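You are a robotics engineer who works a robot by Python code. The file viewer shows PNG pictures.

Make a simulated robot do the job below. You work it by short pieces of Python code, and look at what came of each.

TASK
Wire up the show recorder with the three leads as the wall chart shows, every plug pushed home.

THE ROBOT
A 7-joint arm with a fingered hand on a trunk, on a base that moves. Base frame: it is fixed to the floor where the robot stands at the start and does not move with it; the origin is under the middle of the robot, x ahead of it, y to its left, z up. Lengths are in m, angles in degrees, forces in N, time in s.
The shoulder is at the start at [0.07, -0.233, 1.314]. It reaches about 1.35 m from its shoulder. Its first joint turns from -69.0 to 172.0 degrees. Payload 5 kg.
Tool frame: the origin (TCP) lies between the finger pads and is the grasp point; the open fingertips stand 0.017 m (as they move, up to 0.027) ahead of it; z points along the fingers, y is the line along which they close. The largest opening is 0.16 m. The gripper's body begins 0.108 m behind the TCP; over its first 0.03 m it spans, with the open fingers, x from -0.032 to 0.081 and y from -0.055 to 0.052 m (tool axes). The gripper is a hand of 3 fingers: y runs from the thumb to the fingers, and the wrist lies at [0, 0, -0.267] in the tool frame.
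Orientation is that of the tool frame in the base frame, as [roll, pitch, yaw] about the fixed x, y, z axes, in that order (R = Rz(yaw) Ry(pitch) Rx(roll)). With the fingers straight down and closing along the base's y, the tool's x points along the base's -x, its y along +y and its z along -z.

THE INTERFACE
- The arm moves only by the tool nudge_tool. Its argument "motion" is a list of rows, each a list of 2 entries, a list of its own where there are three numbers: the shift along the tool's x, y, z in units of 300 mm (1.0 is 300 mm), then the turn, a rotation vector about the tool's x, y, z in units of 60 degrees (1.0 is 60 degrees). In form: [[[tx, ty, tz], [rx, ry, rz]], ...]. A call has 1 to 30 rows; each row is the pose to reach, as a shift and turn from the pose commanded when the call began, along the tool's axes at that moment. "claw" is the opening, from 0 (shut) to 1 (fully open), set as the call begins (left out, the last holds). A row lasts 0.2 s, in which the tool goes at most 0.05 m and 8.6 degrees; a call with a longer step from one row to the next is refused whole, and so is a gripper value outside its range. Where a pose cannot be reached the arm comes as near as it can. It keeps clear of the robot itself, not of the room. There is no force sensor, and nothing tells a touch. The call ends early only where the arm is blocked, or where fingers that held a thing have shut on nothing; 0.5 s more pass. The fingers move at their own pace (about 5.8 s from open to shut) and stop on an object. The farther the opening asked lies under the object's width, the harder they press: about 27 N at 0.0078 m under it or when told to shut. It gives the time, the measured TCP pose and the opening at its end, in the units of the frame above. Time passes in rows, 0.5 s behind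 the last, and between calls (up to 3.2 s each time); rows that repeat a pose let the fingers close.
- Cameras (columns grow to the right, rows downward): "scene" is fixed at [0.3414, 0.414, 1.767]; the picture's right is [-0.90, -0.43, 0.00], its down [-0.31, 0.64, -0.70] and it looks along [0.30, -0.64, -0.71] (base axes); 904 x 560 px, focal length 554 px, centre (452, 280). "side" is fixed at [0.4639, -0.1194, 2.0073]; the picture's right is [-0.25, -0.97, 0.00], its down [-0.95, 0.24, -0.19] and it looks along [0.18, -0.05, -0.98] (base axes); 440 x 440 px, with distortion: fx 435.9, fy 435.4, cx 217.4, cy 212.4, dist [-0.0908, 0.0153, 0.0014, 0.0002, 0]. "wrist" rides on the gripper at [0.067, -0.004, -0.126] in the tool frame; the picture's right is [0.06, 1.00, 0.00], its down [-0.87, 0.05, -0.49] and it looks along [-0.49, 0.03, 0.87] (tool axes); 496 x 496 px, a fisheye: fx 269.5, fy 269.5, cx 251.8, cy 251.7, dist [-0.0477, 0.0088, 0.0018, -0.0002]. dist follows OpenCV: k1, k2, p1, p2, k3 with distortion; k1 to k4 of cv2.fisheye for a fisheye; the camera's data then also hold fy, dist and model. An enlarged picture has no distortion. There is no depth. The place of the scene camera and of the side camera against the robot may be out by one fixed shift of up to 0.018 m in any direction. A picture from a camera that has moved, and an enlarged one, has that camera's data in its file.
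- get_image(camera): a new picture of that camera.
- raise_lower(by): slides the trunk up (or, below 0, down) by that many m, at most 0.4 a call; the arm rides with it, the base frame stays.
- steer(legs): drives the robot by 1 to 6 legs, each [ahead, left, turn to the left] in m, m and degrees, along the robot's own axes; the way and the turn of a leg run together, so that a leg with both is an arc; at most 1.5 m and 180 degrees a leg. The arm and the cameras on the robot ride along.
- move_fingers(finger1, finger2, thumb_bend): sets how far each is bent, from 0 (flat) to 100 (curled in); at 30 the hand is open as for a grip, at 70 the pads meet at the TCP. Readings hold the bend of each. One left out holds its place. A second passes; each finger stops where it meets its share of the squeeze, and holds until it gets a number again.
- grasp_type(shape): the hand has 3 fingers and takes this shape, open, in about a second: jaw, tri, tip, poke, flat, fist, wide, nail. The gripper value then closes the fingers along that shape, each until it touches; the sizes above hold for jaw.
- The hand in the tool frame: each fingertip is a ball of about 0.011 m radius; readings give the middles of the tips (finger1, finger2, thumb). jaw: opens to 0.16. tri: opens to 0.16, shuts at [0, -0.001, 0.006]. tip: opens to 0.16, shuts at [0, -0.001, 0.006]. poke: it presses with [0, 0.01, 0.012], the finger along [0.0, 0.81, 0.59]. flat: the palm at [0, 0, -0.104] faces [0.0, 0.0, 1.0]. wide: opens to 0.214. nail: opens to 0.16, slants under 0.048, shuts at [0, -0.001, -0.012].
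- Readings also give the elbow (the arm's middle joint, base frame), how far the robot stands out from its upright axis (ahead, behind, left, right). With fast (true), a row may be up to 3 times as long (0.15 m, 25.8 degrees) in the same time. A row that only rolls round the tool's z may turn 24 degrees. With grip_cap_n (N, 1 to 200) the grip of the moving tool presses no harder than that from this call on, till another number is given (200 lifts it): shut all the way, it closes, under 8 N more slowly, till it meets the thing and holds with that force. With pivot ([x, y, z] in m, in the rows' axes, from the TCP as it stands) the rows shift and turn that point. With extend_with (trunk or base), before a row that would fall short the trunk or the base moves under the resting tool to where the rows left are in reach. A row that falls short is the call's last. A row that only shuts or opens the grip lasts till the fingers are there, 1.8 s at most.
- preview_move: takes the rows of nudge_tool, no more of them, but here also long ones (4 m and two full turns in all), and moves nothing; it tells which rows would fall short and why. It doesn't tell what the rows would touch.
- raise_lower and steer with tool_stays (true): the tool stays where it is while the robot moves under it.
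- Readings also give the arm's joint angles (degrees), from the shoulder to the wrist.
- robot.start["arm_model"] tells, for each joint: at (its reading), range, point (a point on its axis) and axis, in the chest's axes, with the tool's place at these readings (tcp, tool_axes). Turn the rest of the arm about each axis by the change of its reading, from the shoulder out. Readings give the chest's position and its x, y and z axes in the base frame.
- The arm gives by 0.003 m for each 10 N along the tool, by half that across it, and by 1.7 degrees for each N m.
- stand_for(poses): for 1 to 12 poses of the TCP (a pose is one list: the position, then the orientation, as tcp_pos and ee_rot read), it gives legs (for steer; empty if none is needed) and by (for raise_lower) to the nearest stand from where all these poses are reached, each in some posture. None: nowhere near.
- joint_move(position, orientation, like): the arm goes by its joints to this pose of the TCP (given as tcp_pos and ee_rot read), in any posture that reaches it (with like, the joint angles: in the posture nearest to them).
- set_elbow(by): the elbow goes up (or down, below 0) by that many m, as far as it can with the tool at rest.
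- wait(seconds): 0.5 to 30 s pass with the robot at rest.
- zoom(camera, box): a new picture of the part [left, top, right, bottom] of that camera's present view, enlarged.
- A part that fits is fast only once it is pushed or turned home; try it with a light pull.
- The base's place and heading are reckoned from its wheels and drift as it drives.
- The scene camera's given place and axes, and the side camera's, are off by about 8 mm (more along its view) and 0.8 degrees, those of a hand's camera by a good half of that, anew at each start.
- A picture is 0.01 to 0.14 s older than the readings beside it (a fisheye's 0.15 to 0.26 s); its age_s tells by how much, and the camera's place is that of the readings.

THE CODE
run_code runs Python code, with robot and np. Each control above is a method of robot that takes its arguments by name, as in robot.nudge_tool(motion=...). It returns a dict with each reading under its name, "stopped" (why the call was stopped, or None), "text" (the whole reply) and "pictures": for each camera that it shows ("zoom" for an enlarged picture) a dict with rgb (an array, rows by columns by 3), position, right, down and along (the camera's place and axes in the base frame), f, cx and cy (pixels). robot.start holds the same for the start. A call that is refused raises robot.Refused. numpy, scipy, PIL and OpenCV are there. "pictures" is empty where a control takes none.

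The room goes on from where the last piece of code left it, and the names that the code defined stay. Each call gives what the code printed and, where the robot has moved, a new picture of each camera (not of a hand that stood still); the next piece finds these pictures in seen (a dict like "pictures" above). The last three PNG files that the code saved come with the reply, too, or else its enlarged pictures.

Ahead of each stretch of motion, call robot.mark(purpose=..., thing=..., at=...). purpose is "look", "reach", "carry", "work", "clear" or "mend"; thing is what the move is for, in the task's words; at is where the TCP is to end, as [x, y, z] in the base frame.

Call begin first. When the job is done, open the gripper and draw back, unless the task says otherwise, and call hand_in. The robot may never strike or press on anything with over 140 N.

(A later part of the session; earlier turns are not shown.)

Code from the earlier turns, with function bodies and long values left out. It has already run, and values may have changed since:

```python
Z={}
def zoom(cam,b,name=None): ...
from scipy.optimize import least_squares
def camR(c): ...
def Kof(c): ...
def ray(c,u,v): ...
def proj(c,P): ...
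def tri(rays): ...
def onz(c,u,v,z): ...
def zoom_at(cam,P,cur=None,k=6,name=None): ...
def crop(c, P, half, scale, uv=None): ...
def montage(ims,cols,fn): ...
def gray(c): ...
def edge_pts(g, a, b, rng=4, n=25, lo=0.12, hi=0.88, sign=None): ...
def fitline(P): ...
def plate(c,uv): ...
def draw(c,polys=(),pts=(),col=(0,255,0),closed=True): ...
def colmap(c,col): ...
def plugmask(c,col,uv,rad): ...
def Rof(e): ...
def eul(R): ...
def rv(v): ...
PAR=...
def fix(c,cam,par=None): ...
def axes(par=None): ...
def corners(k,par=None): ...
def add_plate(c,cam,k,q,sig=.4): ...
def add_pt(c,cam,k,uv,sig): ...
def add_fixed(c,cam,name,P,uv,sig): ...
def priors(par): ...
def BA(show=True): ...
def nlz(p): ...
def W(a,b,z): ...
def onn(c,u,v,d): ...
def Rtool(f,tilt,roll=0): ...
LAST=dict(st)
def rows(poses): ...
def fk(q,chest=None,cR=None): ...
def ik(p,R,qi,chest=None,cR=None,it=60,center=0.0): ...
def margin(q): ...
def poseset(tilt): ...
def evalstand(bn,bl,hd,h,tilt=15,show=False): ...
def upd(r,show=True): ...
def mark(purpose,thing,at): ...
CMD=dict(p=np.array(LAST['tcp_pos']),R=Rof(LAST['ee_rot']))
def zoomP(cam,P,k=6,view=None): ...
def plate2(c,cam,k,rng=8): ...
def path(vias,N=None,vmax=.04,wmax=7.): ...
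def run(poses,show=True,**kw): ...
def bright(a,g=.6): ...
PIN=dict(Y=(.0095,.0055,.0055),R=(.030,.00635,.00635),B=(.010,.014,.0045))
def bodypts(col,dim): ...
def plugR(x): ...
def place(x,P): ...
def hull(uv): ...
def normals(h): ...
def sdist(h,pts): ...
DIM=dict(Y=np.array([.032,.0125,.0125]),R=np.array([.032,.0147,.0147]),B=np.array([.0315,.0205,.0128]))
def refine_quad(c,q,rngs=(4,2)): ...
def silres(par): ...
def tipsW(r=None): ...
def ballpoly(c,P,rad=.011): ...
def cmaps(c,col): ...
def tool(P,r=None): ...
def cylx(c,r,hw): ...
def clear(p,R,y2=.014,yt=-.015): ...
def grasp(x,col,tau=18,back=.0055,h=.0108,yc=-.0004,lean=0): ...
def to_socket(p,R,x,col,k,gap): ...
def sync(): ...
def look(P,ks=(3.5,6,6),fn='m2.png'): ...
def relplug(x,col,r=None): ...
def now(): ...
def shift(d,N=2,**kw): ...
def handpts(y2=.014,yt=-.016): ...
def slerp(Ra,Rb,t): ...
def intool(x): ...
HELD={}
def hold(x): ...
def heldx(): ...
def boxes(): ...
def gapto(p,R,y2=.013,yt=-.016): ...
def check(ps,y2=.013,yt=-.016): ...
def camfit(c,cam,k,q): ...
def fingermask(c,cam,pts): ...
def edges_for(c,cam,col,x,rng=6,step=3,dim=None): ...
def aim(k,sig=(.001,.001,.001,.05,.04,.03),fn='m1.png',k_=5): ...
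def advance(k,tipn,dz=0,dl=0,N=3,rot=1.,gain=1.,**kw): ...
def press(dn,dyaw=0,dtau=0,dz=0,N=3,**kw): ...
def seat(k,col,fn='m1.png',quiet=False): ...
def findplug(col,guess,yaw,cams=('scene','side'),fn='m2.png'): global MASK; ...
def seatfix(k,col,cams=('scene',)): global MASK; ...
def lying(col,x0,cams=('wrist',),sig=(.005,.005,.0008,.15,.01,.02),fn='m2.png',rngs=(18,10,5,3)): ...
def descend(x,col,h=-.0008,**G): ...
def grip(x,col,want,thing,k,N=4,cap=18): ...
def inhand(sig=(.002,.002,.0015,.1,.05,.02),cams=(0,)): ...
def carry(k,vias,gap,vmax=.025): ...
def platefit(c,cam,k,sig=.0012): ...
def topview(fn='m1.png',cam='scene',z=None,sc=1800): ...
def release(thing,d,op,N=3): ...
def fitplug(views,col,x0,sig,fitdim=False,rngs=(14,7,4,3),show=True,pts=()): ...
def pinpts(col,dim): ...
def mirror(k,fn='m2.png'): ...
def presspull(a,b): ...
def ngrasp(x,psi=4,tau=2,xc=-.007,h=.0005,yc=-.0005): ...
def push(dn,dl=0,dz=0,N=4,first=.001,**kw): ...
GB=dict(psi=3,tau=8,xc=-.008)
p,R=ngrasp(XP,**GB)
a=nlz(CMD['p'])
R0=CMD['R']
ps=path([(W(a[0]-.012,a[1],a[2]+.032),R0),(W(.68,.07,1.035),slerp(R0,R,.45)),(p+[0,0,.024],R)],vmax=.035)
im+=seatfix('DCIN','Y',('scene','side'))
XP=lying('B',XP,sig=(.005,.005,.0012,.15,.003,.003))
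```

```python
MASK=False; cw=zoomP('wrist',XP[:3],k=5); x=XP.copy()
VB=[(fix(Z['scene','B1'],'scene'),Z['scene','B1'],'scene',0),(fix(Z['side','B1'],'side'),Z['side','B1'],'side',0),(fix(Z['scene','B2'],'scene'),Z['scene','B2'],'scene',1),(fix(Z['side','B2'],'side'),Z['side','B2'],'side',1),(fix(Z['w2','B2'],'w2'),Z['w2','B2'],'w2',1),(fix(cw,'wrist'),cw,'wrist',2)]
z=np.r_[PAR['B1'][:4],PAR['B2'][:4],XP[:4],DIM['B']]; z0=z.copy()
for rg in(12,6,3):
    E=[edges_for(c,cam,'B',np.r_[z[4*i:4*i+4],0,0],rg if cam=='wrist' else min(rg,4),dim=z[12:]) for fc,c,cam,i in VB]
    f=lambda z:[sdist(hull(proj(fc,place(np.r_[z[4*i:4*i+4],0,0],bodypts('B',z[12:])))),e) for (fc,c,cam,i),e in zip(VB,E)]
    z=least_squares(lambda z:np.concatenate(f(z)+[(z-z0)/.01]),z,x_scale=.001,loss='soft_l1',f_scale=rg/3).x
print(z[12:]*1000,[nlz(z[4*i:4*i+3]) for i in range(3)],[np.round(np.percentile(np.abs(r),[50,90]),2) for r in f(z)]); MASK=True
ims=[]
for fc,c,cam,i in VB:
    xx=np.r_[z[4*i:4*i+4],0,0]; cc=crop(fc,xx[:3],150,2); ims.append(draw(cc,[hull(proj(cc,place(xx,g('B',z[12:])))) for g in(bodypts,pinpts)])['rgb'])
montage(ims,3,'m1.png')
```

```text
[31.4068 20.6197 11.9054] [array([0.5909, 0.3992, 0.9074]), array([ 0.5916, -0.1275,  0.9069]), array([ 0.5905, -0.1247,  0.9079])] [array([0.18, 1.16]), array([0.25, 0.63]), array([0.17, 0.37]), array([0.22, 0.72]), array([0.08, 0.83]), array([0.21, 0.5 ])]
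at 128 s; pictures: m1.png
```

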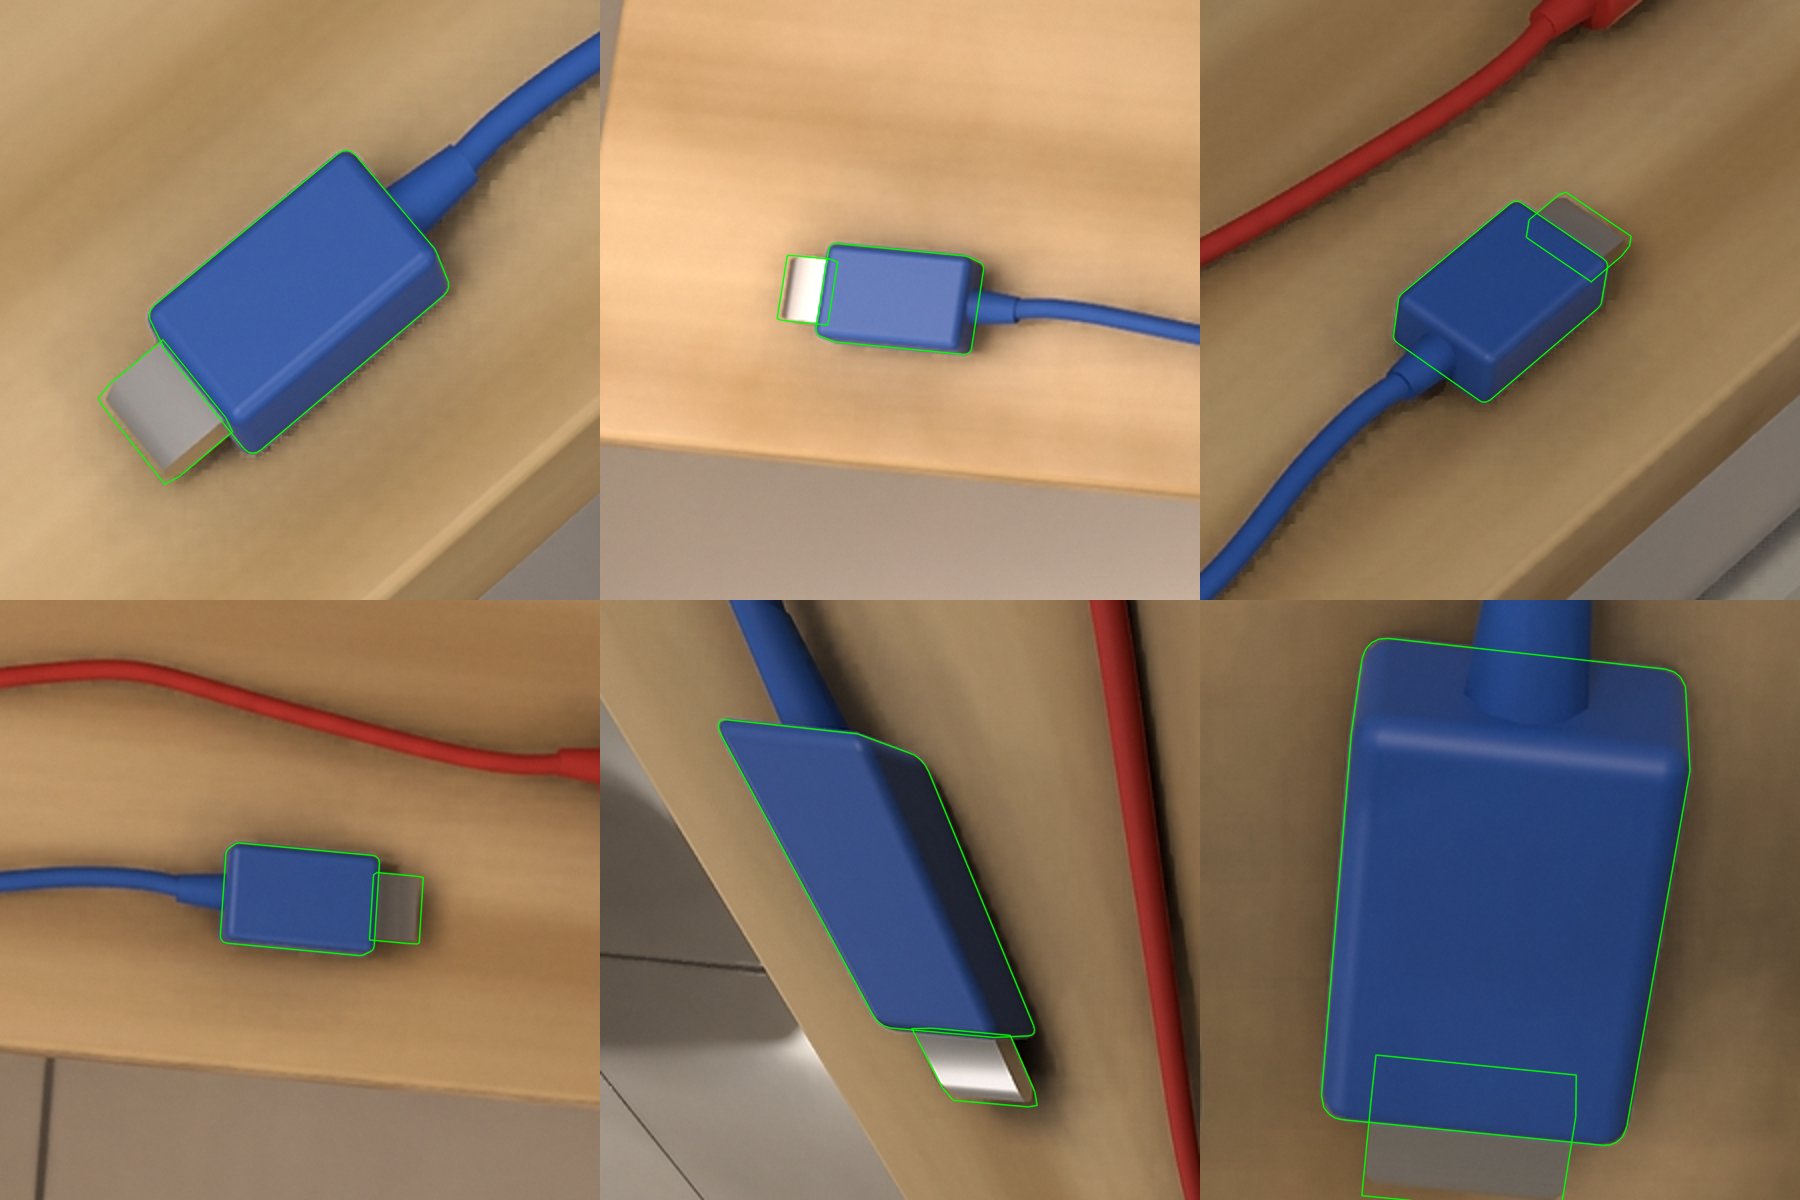

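```python
DIM['B']=z[12:].copy(); PIN['B']=(.0093,.0139,.0045)
XP=lying('B',XP,sig=(.005,.005,.0012,.15,.003,.003))
GB=dict(psi=3,tau=7,xc=-.008); p,R=descend(XP,'B',h=.001,yc=.002,**GB); XP=lying('B',XP,sig=(.005,.005,.0015,.15,.003,.003)); V=look(XP[:3],fn='m1.png')
```

```text
B nlz [ 0.5905 -0.1252  0.9072] yaw pitch roll [-91.   0.   0.] sd [0.14 0.45 0.68] [0.1 0.1 0.1] w 20.73 med px [0.14] [164]
plug centre in tool mm [-4.  -0.2 20.7] psi 3.0 tau 7.9 roll -0.5
{'stopped': None, 'time': 129.5, 'tcp_pos': [0.5129, -0.3131, 0.9014], 'ee_rot': [-179.6, 7.0, 71.9], 'finger_gap': 0.0286, 'bend': [67.0, 67.0, 52.0], 'fingertips': [[0.0147, 0.0256, -0.0124], [-0.0147, 0.0267, -0.0118], [-0.0002, -0.0281, -0.0135]], 'joint angles': [8.2, 112.4, -37.4, 125.2, -60.6, -0.9, 146.2], 'chest position': [0.0099, 0.2855, 1.3136]} nlz [ 0.5892 -0.1181  0.9014]
err mm [ 0.9176 -0.0417 -0.7984] deg [ 0.1231  0.3775 -0.1312]
B nlz [ 0.5916 -0.1244  0.9061] yaw pitch roll [-91.   -0.1  -0. ] sd [0.17 0.55 0.71] [0.1 0.1 0.1] w 20.65 med px [0.18] [181]
plug centre in tool mm [-7.1  1.2 -2.8] psi 3.0 tau 7.0 roll -0.0
at 129 s; pictures: scene, wrist, side, m2.png, m1.png
```

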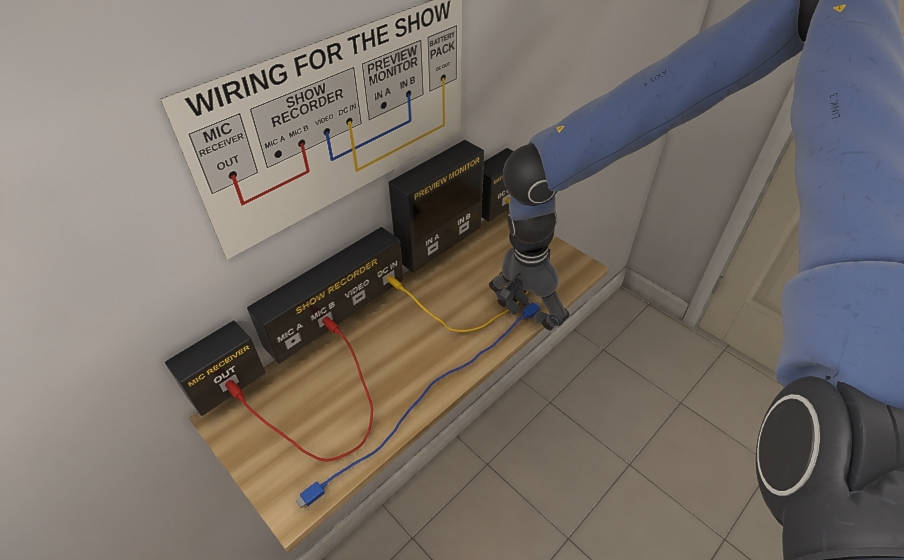

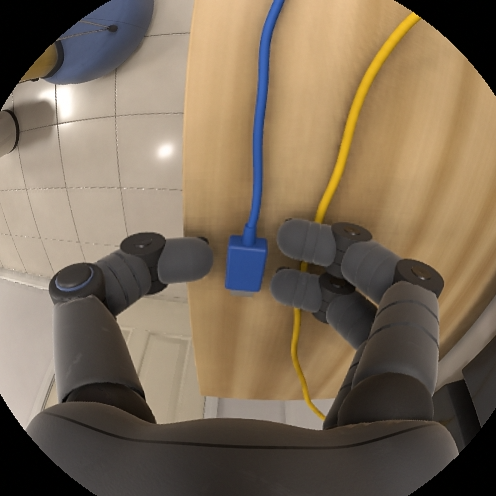

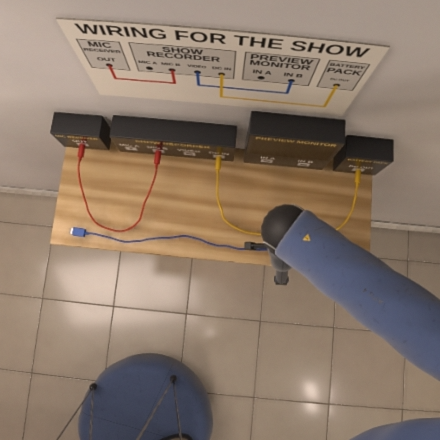

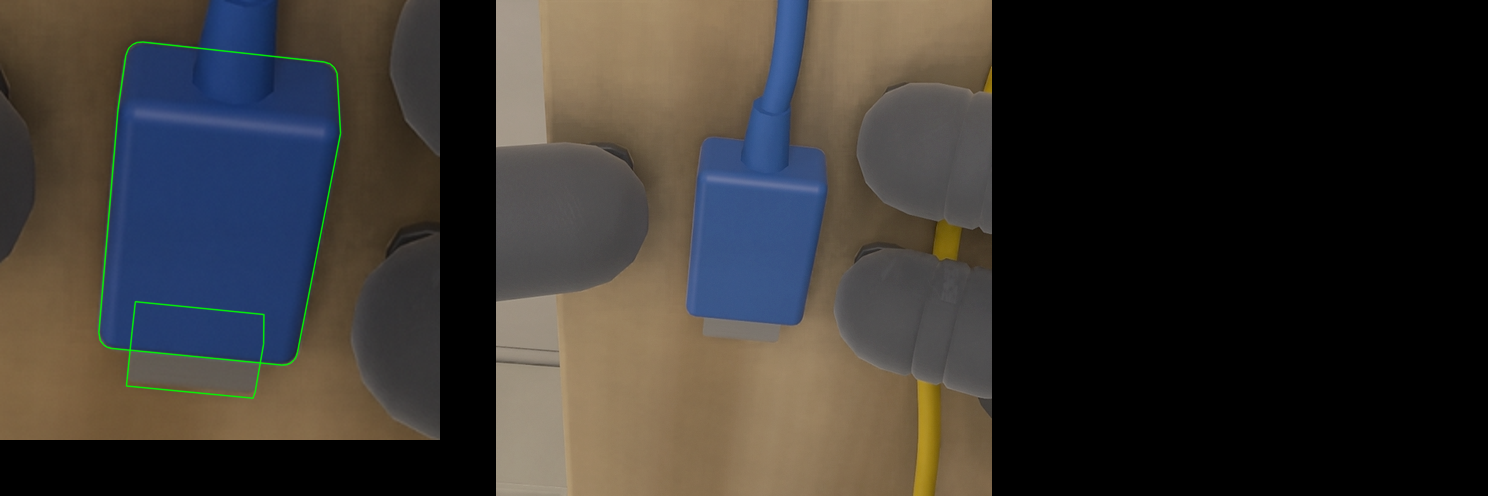

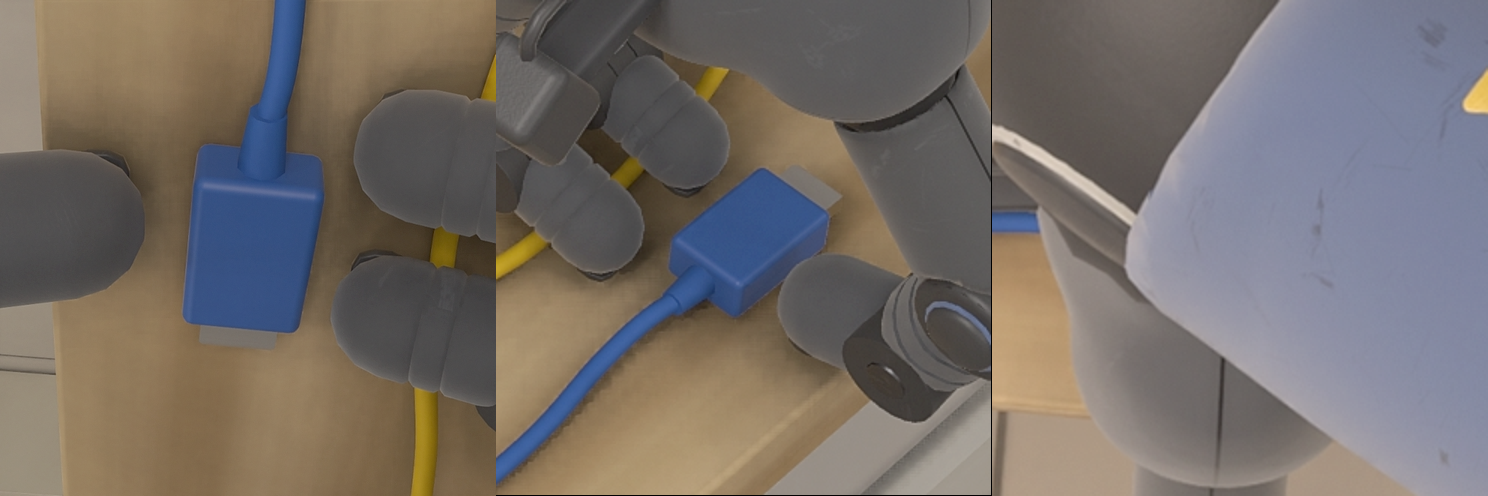

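```python
def gripB(x,want,tau,psi,k,N=4,cap=18):
    d=Rof(LAST['ee_rot'])@(tool(x[:3])-np.array(want)); print('shift mm',nlz(d)*1000)
    r=run([(CMD['p']+d,CMD['R'])]*N,claw=0,grip_cap_n=8)
    mark('carry','blue lead plug',PAR[k]-.05*axes()[0])
    r=shift([0,0,.022],N=4,claw=0,grip_cap_n=cap)
    now(); HELD.update(col='B',c=np.array(want)+[0,0,.002],R=Rof(LAST['ee_rot']).T@plugR(x))
    return inhand()
now(); print(tool(XP[:3]), nlz(np.array(LAST['tcp_pos'])), nlz(CMD['p']))
d=Rof(LAST['ee_rot'])@(tool(XP[:3])-np.array((-.0085,-.001,-.0042))); print(nlz(d)*1000)
print(Rof(LAST['ee_rot']).T@plugR(XP)); print(rv(np.radians([0,7,3]))@np.diag([-1,1,-1.]))
print(LAST['text'])
```

```text
[-0.0071  0.0012 -0.0028] [ 0.5902 -0.1177  0.9025] [ 0.5883 -0.1181  0.9022]
[ 2.1148  1.2961 -1.6083]
[[-0.9913 -0.0519 -0.1213]
 [-0.0516  0.9987 -0.0057]
 [ 0.1215  0.0006 -0.9926]]
[[-0.9912 -0.0522 -0.1218]
 [-0.0522  0.9986 -0.0032]
 [ 0.1218  0.0032 -0.9925]]
time: 129.5
tcp_pos: [0.5129, -0.3131, 0.9014]
ee_rot: [-179.6, 7.0, 71.9]
finger_gap: 0.0286
shape: nail
bend: [67.0, 67.0, 52.0]
fingertips: [[0.0147, 0.0256, -0.0124], [-0.0147, 0.0267, -0.0118], [-0.0002, -0.0281, -0.0135]]
joint angles: [8.2, 112.4, -37.4, 125.2, -60.6, -0.9, 146.2]
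elbow: [0.2254, -0.4403, 1.5104]
joints allow a turn about the tool's z of: [20.0, -320.0]
trunk travel left (down, up): [-0.704, 0.236]
robot x, y, heading: [0.0031, 0.2953, 11.1]
stands out: [0.474, 0.28, 0.28, 0.862]
chest position: [0.0099, 0.2855, 1.3136]
chest axes: [[0.9811, 0.1933, -0.0016], [-0.1933, 0.9811, 0.0061], [0.0027, -0.0057, 1.0]]
at 129 s; pictures: none, as the robot has not moved
```

```python
mark('reach','blue lead plug',CMD['p']+d)
x=gripB(XP,(-.0085,-.0006,-.004),7,3,'INB')
print(LAST['text'])
```

```text
shift mm [ 1.7154  1.3062 -1.4074]
{'stopped': None, 'time': 130.7, 'tcp_pos': [0.5161, -0.314, 0.9009], 'ee_rot': [-179.8, 6.9, 71.8], 'finger_gap': 0.0157, 'bend': [73.0, 71.0, 56.0], 'fingertips': [[0.015, 0.0138, -0.0118], [-0.0151, 0.0188, -0.0129], [0.0, -0.022, -0.0133]], 'joint angles': [8.2, 112.2, -37.3, 125.0, -60.7, -0.9, 146.2], 'chest position': [0.0101, 0.2855, 1.3136]} nlz [ 0.5925 -0.1179  0.9009]
err mm [ 2.5167 -1.0953  0.109 ] deg [ 0.1568  0.1576 -0.2067]
{'stopped': None, 'time': 132.1, 'tcp_pos': [0.5147, -0.3136, 0.9208], 'ee_rot': [-179.6, 6.9, 72.0], 'finger_gap': 0.0088, 'bend': [74.0, 72.0, 57.0], 'fingertips': [[0.0147, 0.0115, -0.0108], [-0.0151, 0.0172, -0.0121], [0.0006, -0.0185, -0.0133]], 'joint angles': [9.2, 113.9, -36.7, 125.7, -61.4, 1.0, 146.4], 'chest position': [0.01, 0.2854, 1.3136]} nlz [ 0.5911 -0.118   0.9208]
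err mm [ 1.0645 -1.1999 -1.991 ] deg [ 0.2179  0.3467 -0.0309]
B nlz [ 0.5919 -0.1254  0.927 ] yaw pitch roll [-87.5  -5.6  -1. ] sd [0.2  0.59 0.76] [0.4 1.  0.8] w 20.7 med px [0.86] [64]
plug centre in tool mm [-8.2 -0.1 -2.4] psi -0.4 tau 12.6 roll -0.4
time: 132.1
tcp_pos: [0.5147, -0.3136, 0.9208]
ee_rot: [-179.6, 6.9, 72.0]
finger_gap: 0.0088
shape: nail
bend: [74.0, 72.0, 57.0]
fingertips: [[0.0147, 0.0115, -0.0108], [-0.0151, 0.0172, -0.0121], [0.0006, -0.0185, -0.0133]]
joint angles: [9.2, 113.9, -36.7, 125.7, -61.4, 1.0, 146.4]
elbow: [0.2189, -0.4371, 1.5251]
joints allow a turn about the tool's z of: [20.0, -320.0]
trunk travel left (down, up): [-0.704, 0.236]
robot x, y, heading: [0.0031, 0.2953, 11.1]
stands out: [0.471, 0.28, 0.28, 0.857]
chest position: [0.01, 0.2854, 1.3136]
chest axes: [[0.9811, 0.1933, -0.0016], [-0.1933, 0.9811, 0.0061], [0.0028, -0.0057, 1.0]]
at 132 s; pictures: scene, wrist, side, m1.png, m2.png
```

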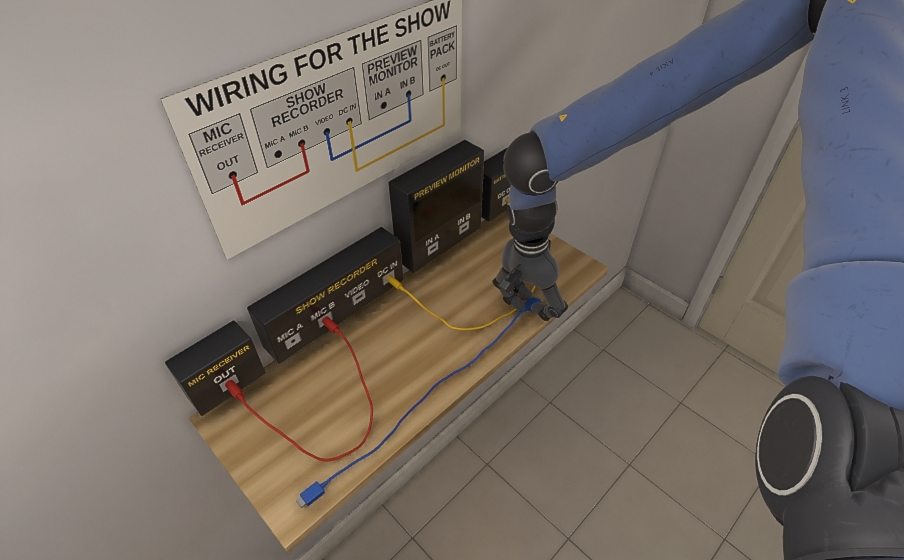

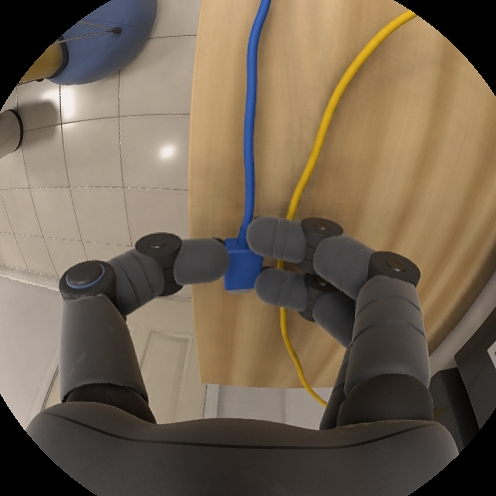

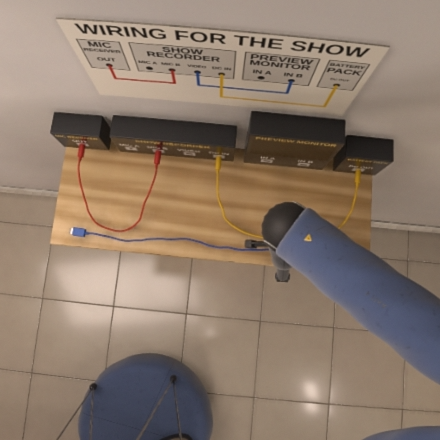

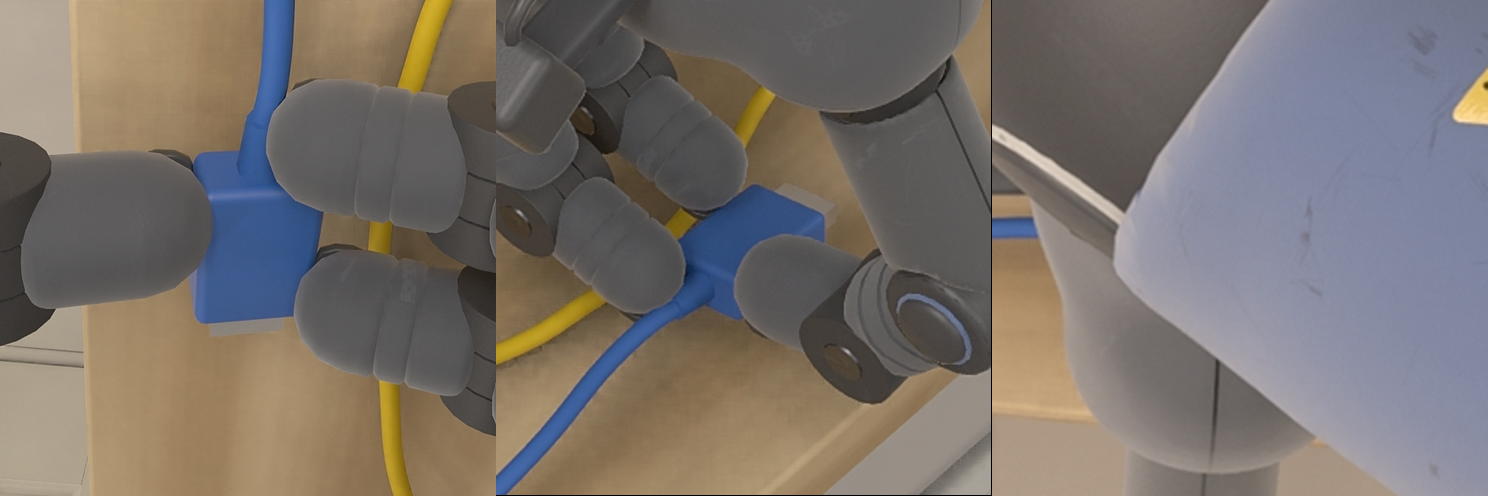

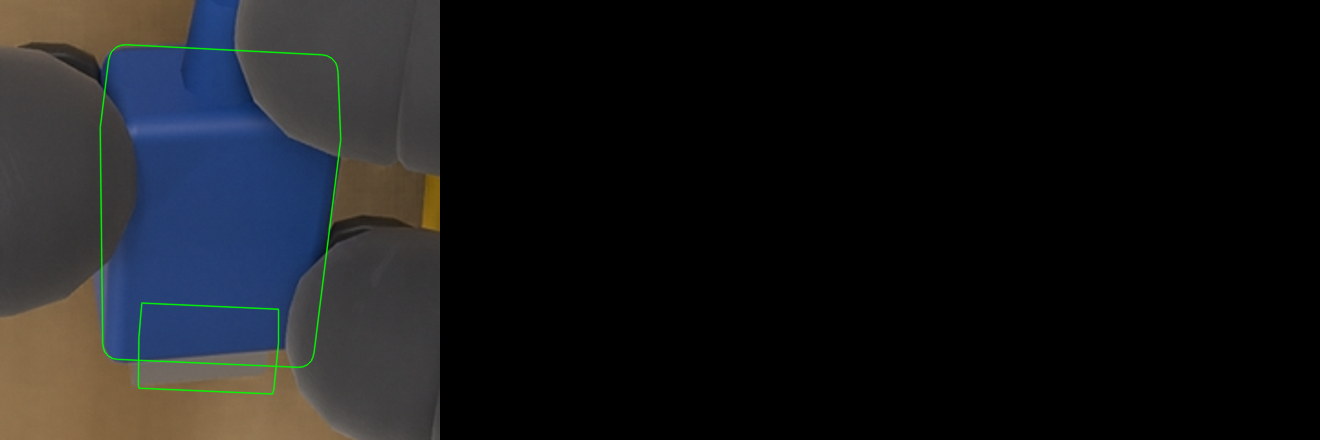

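```python
now(); x0=heldx(); V=look(x0[:3],fn='m1.png')
ims=[]
for r0 in (-15,0,15):
    xx=x0.copy(); xx[5]=np.radians(r0); xx[3]+=np.radians(2)
    xx,dim,im,E=fitplug(V[:2],'B',xx,(.003,.003,.003,.15,.15,.3)); intool(xx); ims+=im
montage(ims,2,'m2.png')
```

```text
B nlz [ 0.5915 -0.1266  0.9246] yaw pitch roll [-89.7  -4.3 -12.5] sd [0.08 0.25 0.31] [0.3 0.5 0.6] w 20.7 med px [0.13, 0.34] [75, 47]
plug centre in tool mm [-9.2 -0.5  0.2] psi 1.8 tau 11.3 roll -12.1
B nlz [ 0.5915 -0.1266  0.9246] yaw pitch roll [-89.7  -4.4 -12.5] sd [0.09 0.25 0.32] [0.3 0.5 0.6] w 20.7 med px [0.12, 0.33] [75, 48]
plug centre in tool mm [-9.2 -0.5  0.2] psi 1.8 tau 11.4 roll -12.0
B nlz [ 0.5915 -0.1266  0.9246] yaw pitch roll [-89.7  -4.4 -12.4] sd [0.09 0.25 0.31] [0.3 0.5 0.6] w 20.7 med px [0.12, 0.32] [75, 49]
plug centre in tool mm [-9.1 -0.5  0.2] psi 1.8 tau 11.4 roll -11.9
at 132 s; pictures: m1.png, m2.png
```

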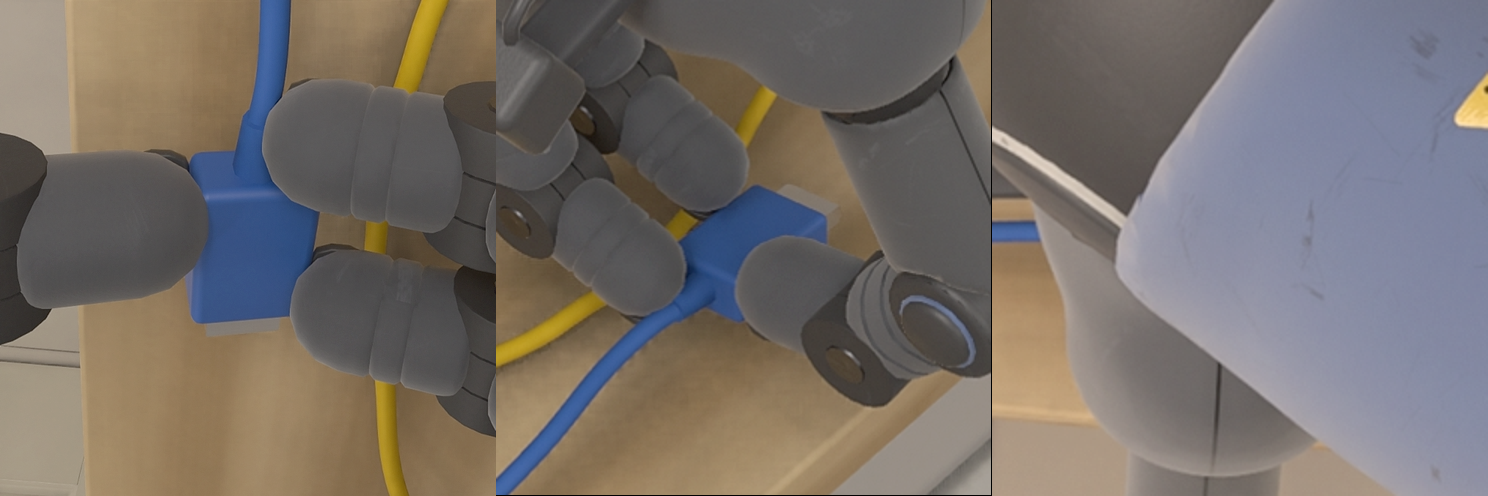

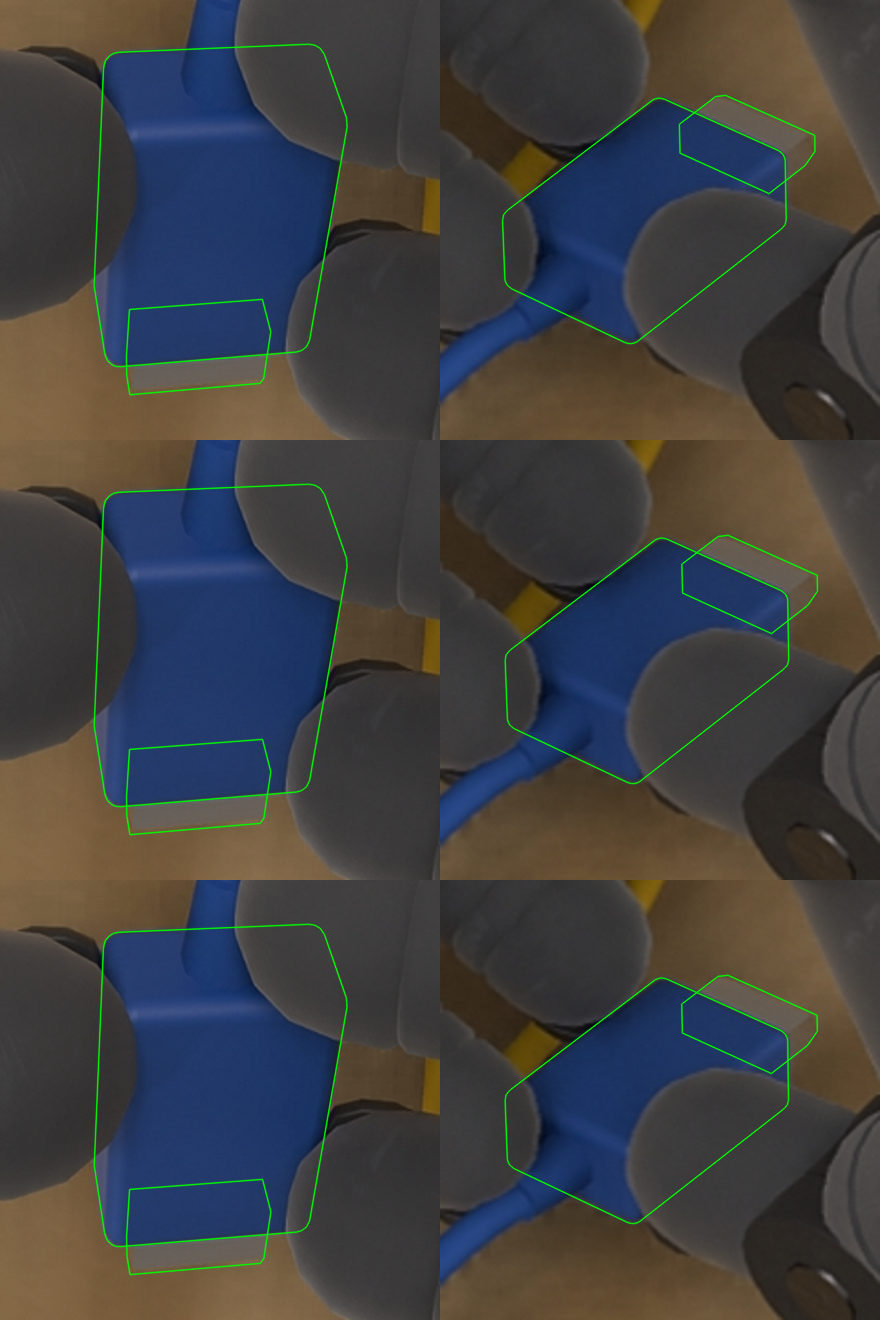

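```python
hold(xx); XH=xx.copy()
R=Rof(LAST['ee_rot']); tp=np.array(LAST['tcp_pos'])
for nm,t in zip(('f1','f2','th'),LAST['fingertips']):
    q=plugR(xx).T@(tp+R@np.array(t)-xx[:3]); cl=np.clip(q,-DIM['B']/2,DIM['B']/2); print(nm,q*1000,'dist',np.linalg.norm(q-cl)*1000)
a=zoomP('wrist',xx[:3],k=6); b=zoomP('scene',xx[:3],k=6)
montage([bright(crop(fix(a,'wrist'),xx[:3],240,1.7)['rgb'],.5),bright(crop(fix(b,'scene'),xx[:3],102,4)['rgb'],.5)],2,'m1.png')
```

```text
f1 [-25.8878   9.7652   8.2132] dist 10.432262981489432
f2 [ 2.8773 14.7366 16.5842] dist 11.516306820756993
th [-11.6502 -20.2593   7.2751] dist 10.0369657827812
at 132 s; pictures: m1.png
```

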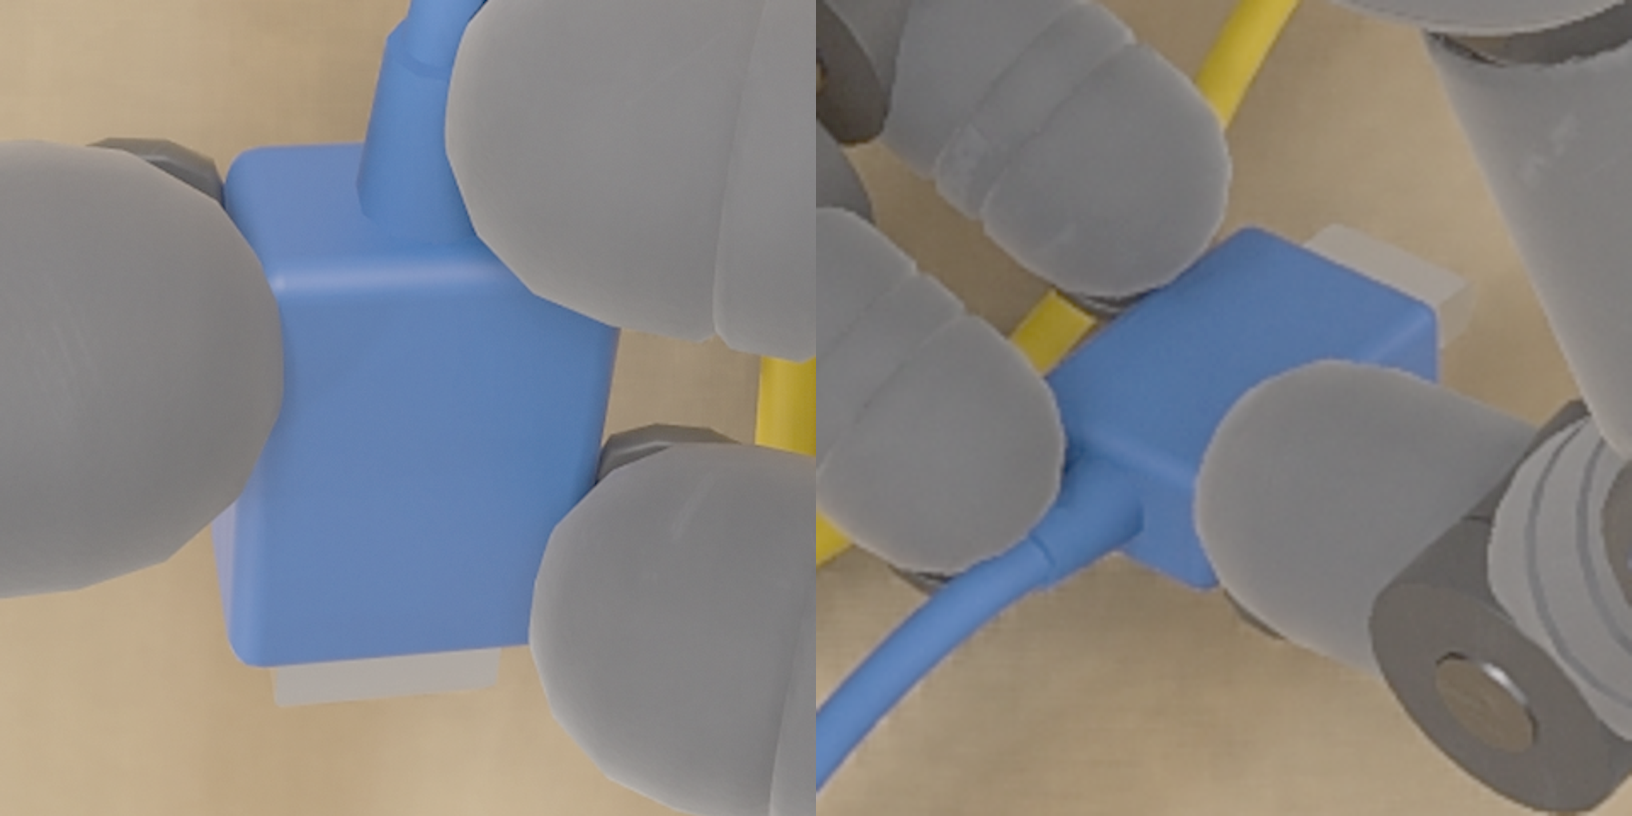

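```python
p0=CMD['p'].copy(); tgt=p0.copy(); tgt[2]=.9052
mark('mend','blue lead plug',tgt)
r=run([(np.r_[p0[:2],z],CMD['R']) for z in(.917,.911,.908,.906,.9052)],claw=0,grip_cap_n=3)
x=inhand(sig=(.003,.003,.003,.15,.15,.3),cams=(0,1))
```

```text
{'stopped': None, 'time': 133.2, 'tcp_pos': [0.5149, -0.3125, 0.9055], 'ee_rot': [-179.6, 7.0, 72.0], 'finger_gap': 0.0085, 'bend': [74.0, 72.0, 57.0], 'fingertips': [[0.0147, 0.0107, -0.0118], [-0.0151, 0.0172, -0.0121], [-0.0006, -0.0196, -0.0128]], 'joint angles': [8.4, 112.5, -37.1, 125.2, -61.2, -0.5, 146.3], 'chest position': [0.0099, 0.2857, 1.3137]} nlz [ 0.5909 -0.1169  0.9055]
err mm [ 0.8749 -0.0981  0.3   ] deg [ 0.1227  0.3776 -0.0312]
B nlz [ 0.5891 -0.1252  0.9113] yaw pitch roll [-89.7  -1.8 -13. ] sd [0.09 0.27 0.35] [0.3 0.7 0.7] w 20.5 med px [0.12, 0.92] [82, 40]
plug centre in tool mm [-7.9 -0.7 -2.1] psi 1.8 tau 8.8 roll -12.5
at 133 s; pictures: scene, wrist, side, m1.png, m2.png
```

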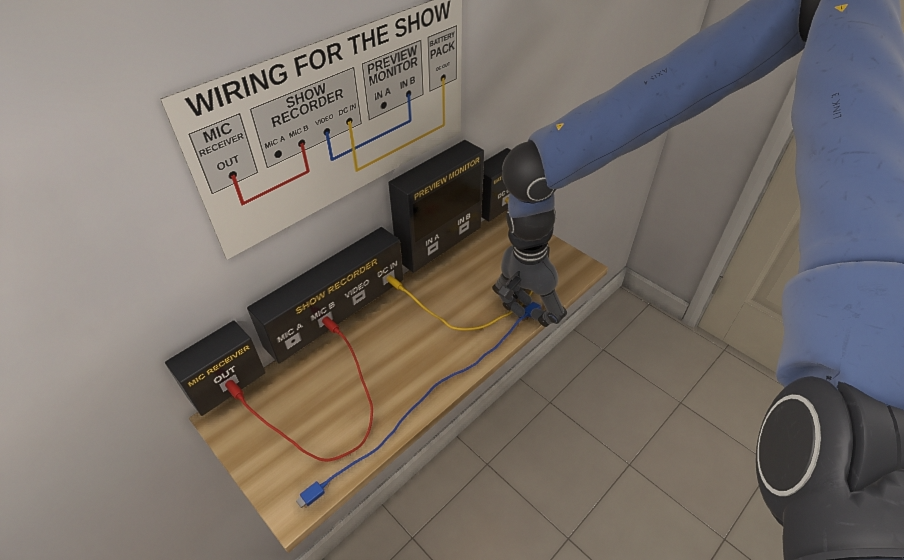

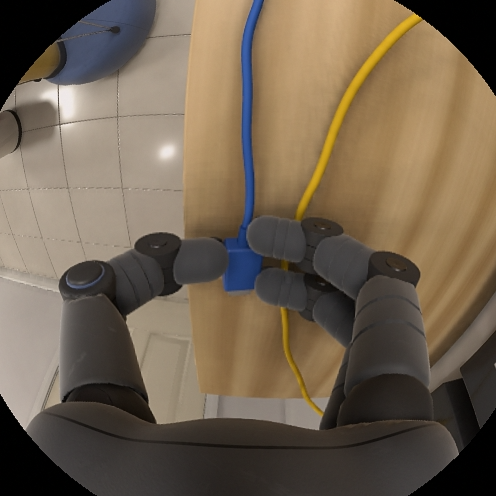

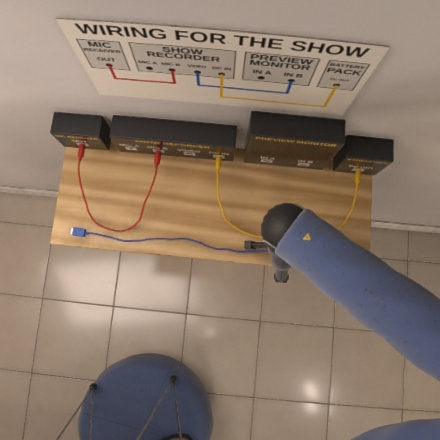

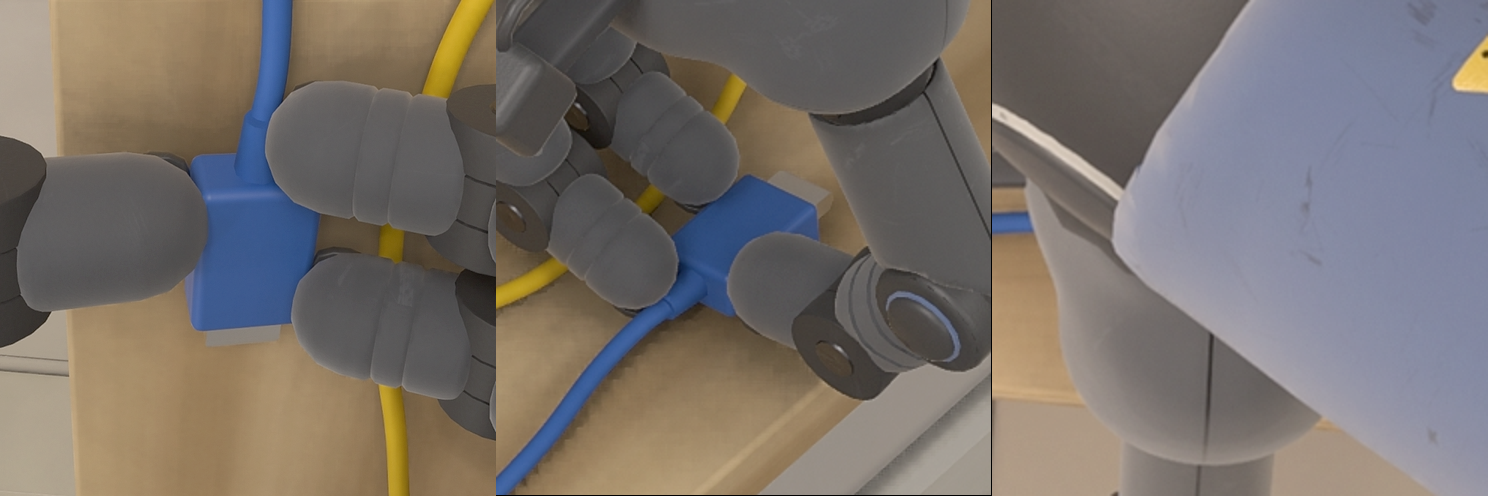

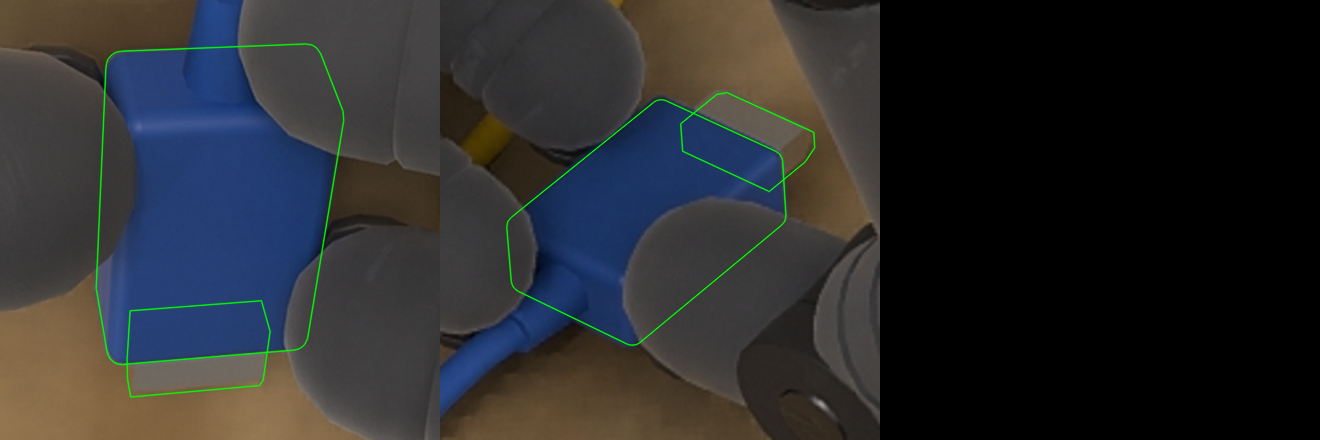

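```python
x=inhand(sig=(.003,.003,.003,.15,.15,.3),cams=(0,))
r=run([(CMD['p'],CMD['R'])]*2,claw=.027/.16); HELD['col']=None
XP=lying('B',x,sig=(.005,.005,.0012,.15,.01,.05))
V=look(XP[:3],fn='m1.png')
```

```text
B nlz [ 0.589  -0.126   0.9103] yaw pitch roll [-90.   -1.1 -13.5] sd [0.26 0.77 1.  ] [0.3 0.7 0.7] w 20.54 med px [0.1] [78]
plug centre in tool mm [-8.5 -0.8 -1. ] psi 2.0 tau 8.1 roll -13.1
{'stopped': None, 'time': 134.4, 'tcp_pos': [0.514, -0.3137, 0.9044], 'ee_rot': [-179.5, 6.9, 72.0], 'finger_gap': 0.0272, 'bend': [68.0, 69.0, 54.0], 'fingertips': [[0.015, 0.0244, -0.0131], [-0.0153, 0.0242, -0.012], [0.0, -0.0261, -0.0127]], 'joint angles': [8.5, 112.5, -37.3, 125.3, -61.0, -0.6, 146.2], 'chest position': [0.0101, 0.2853, 1.3136]} nlz [ 0.5904 -0.1183  0.9044]
err mm [ 0.4413 -1.534  -0.8   ] deg [ 0.2485  0.4411 -0.043 ]
B nlz [ 0.5906 -0.1262  0.9066] yaw pitch roll [-90.1  -0.1   0.1] sd [0.16 0.5  0.64] [0.1 0.3 0.4] w 20.6 med px [0.11] [176]
plug centre in tool mm [-8.7  0.3 -0.4] psi 2.2 tau 7.1 roll 0.2
at 134 s; pictures: scene, wrist, side, m2.png, m1.png
```

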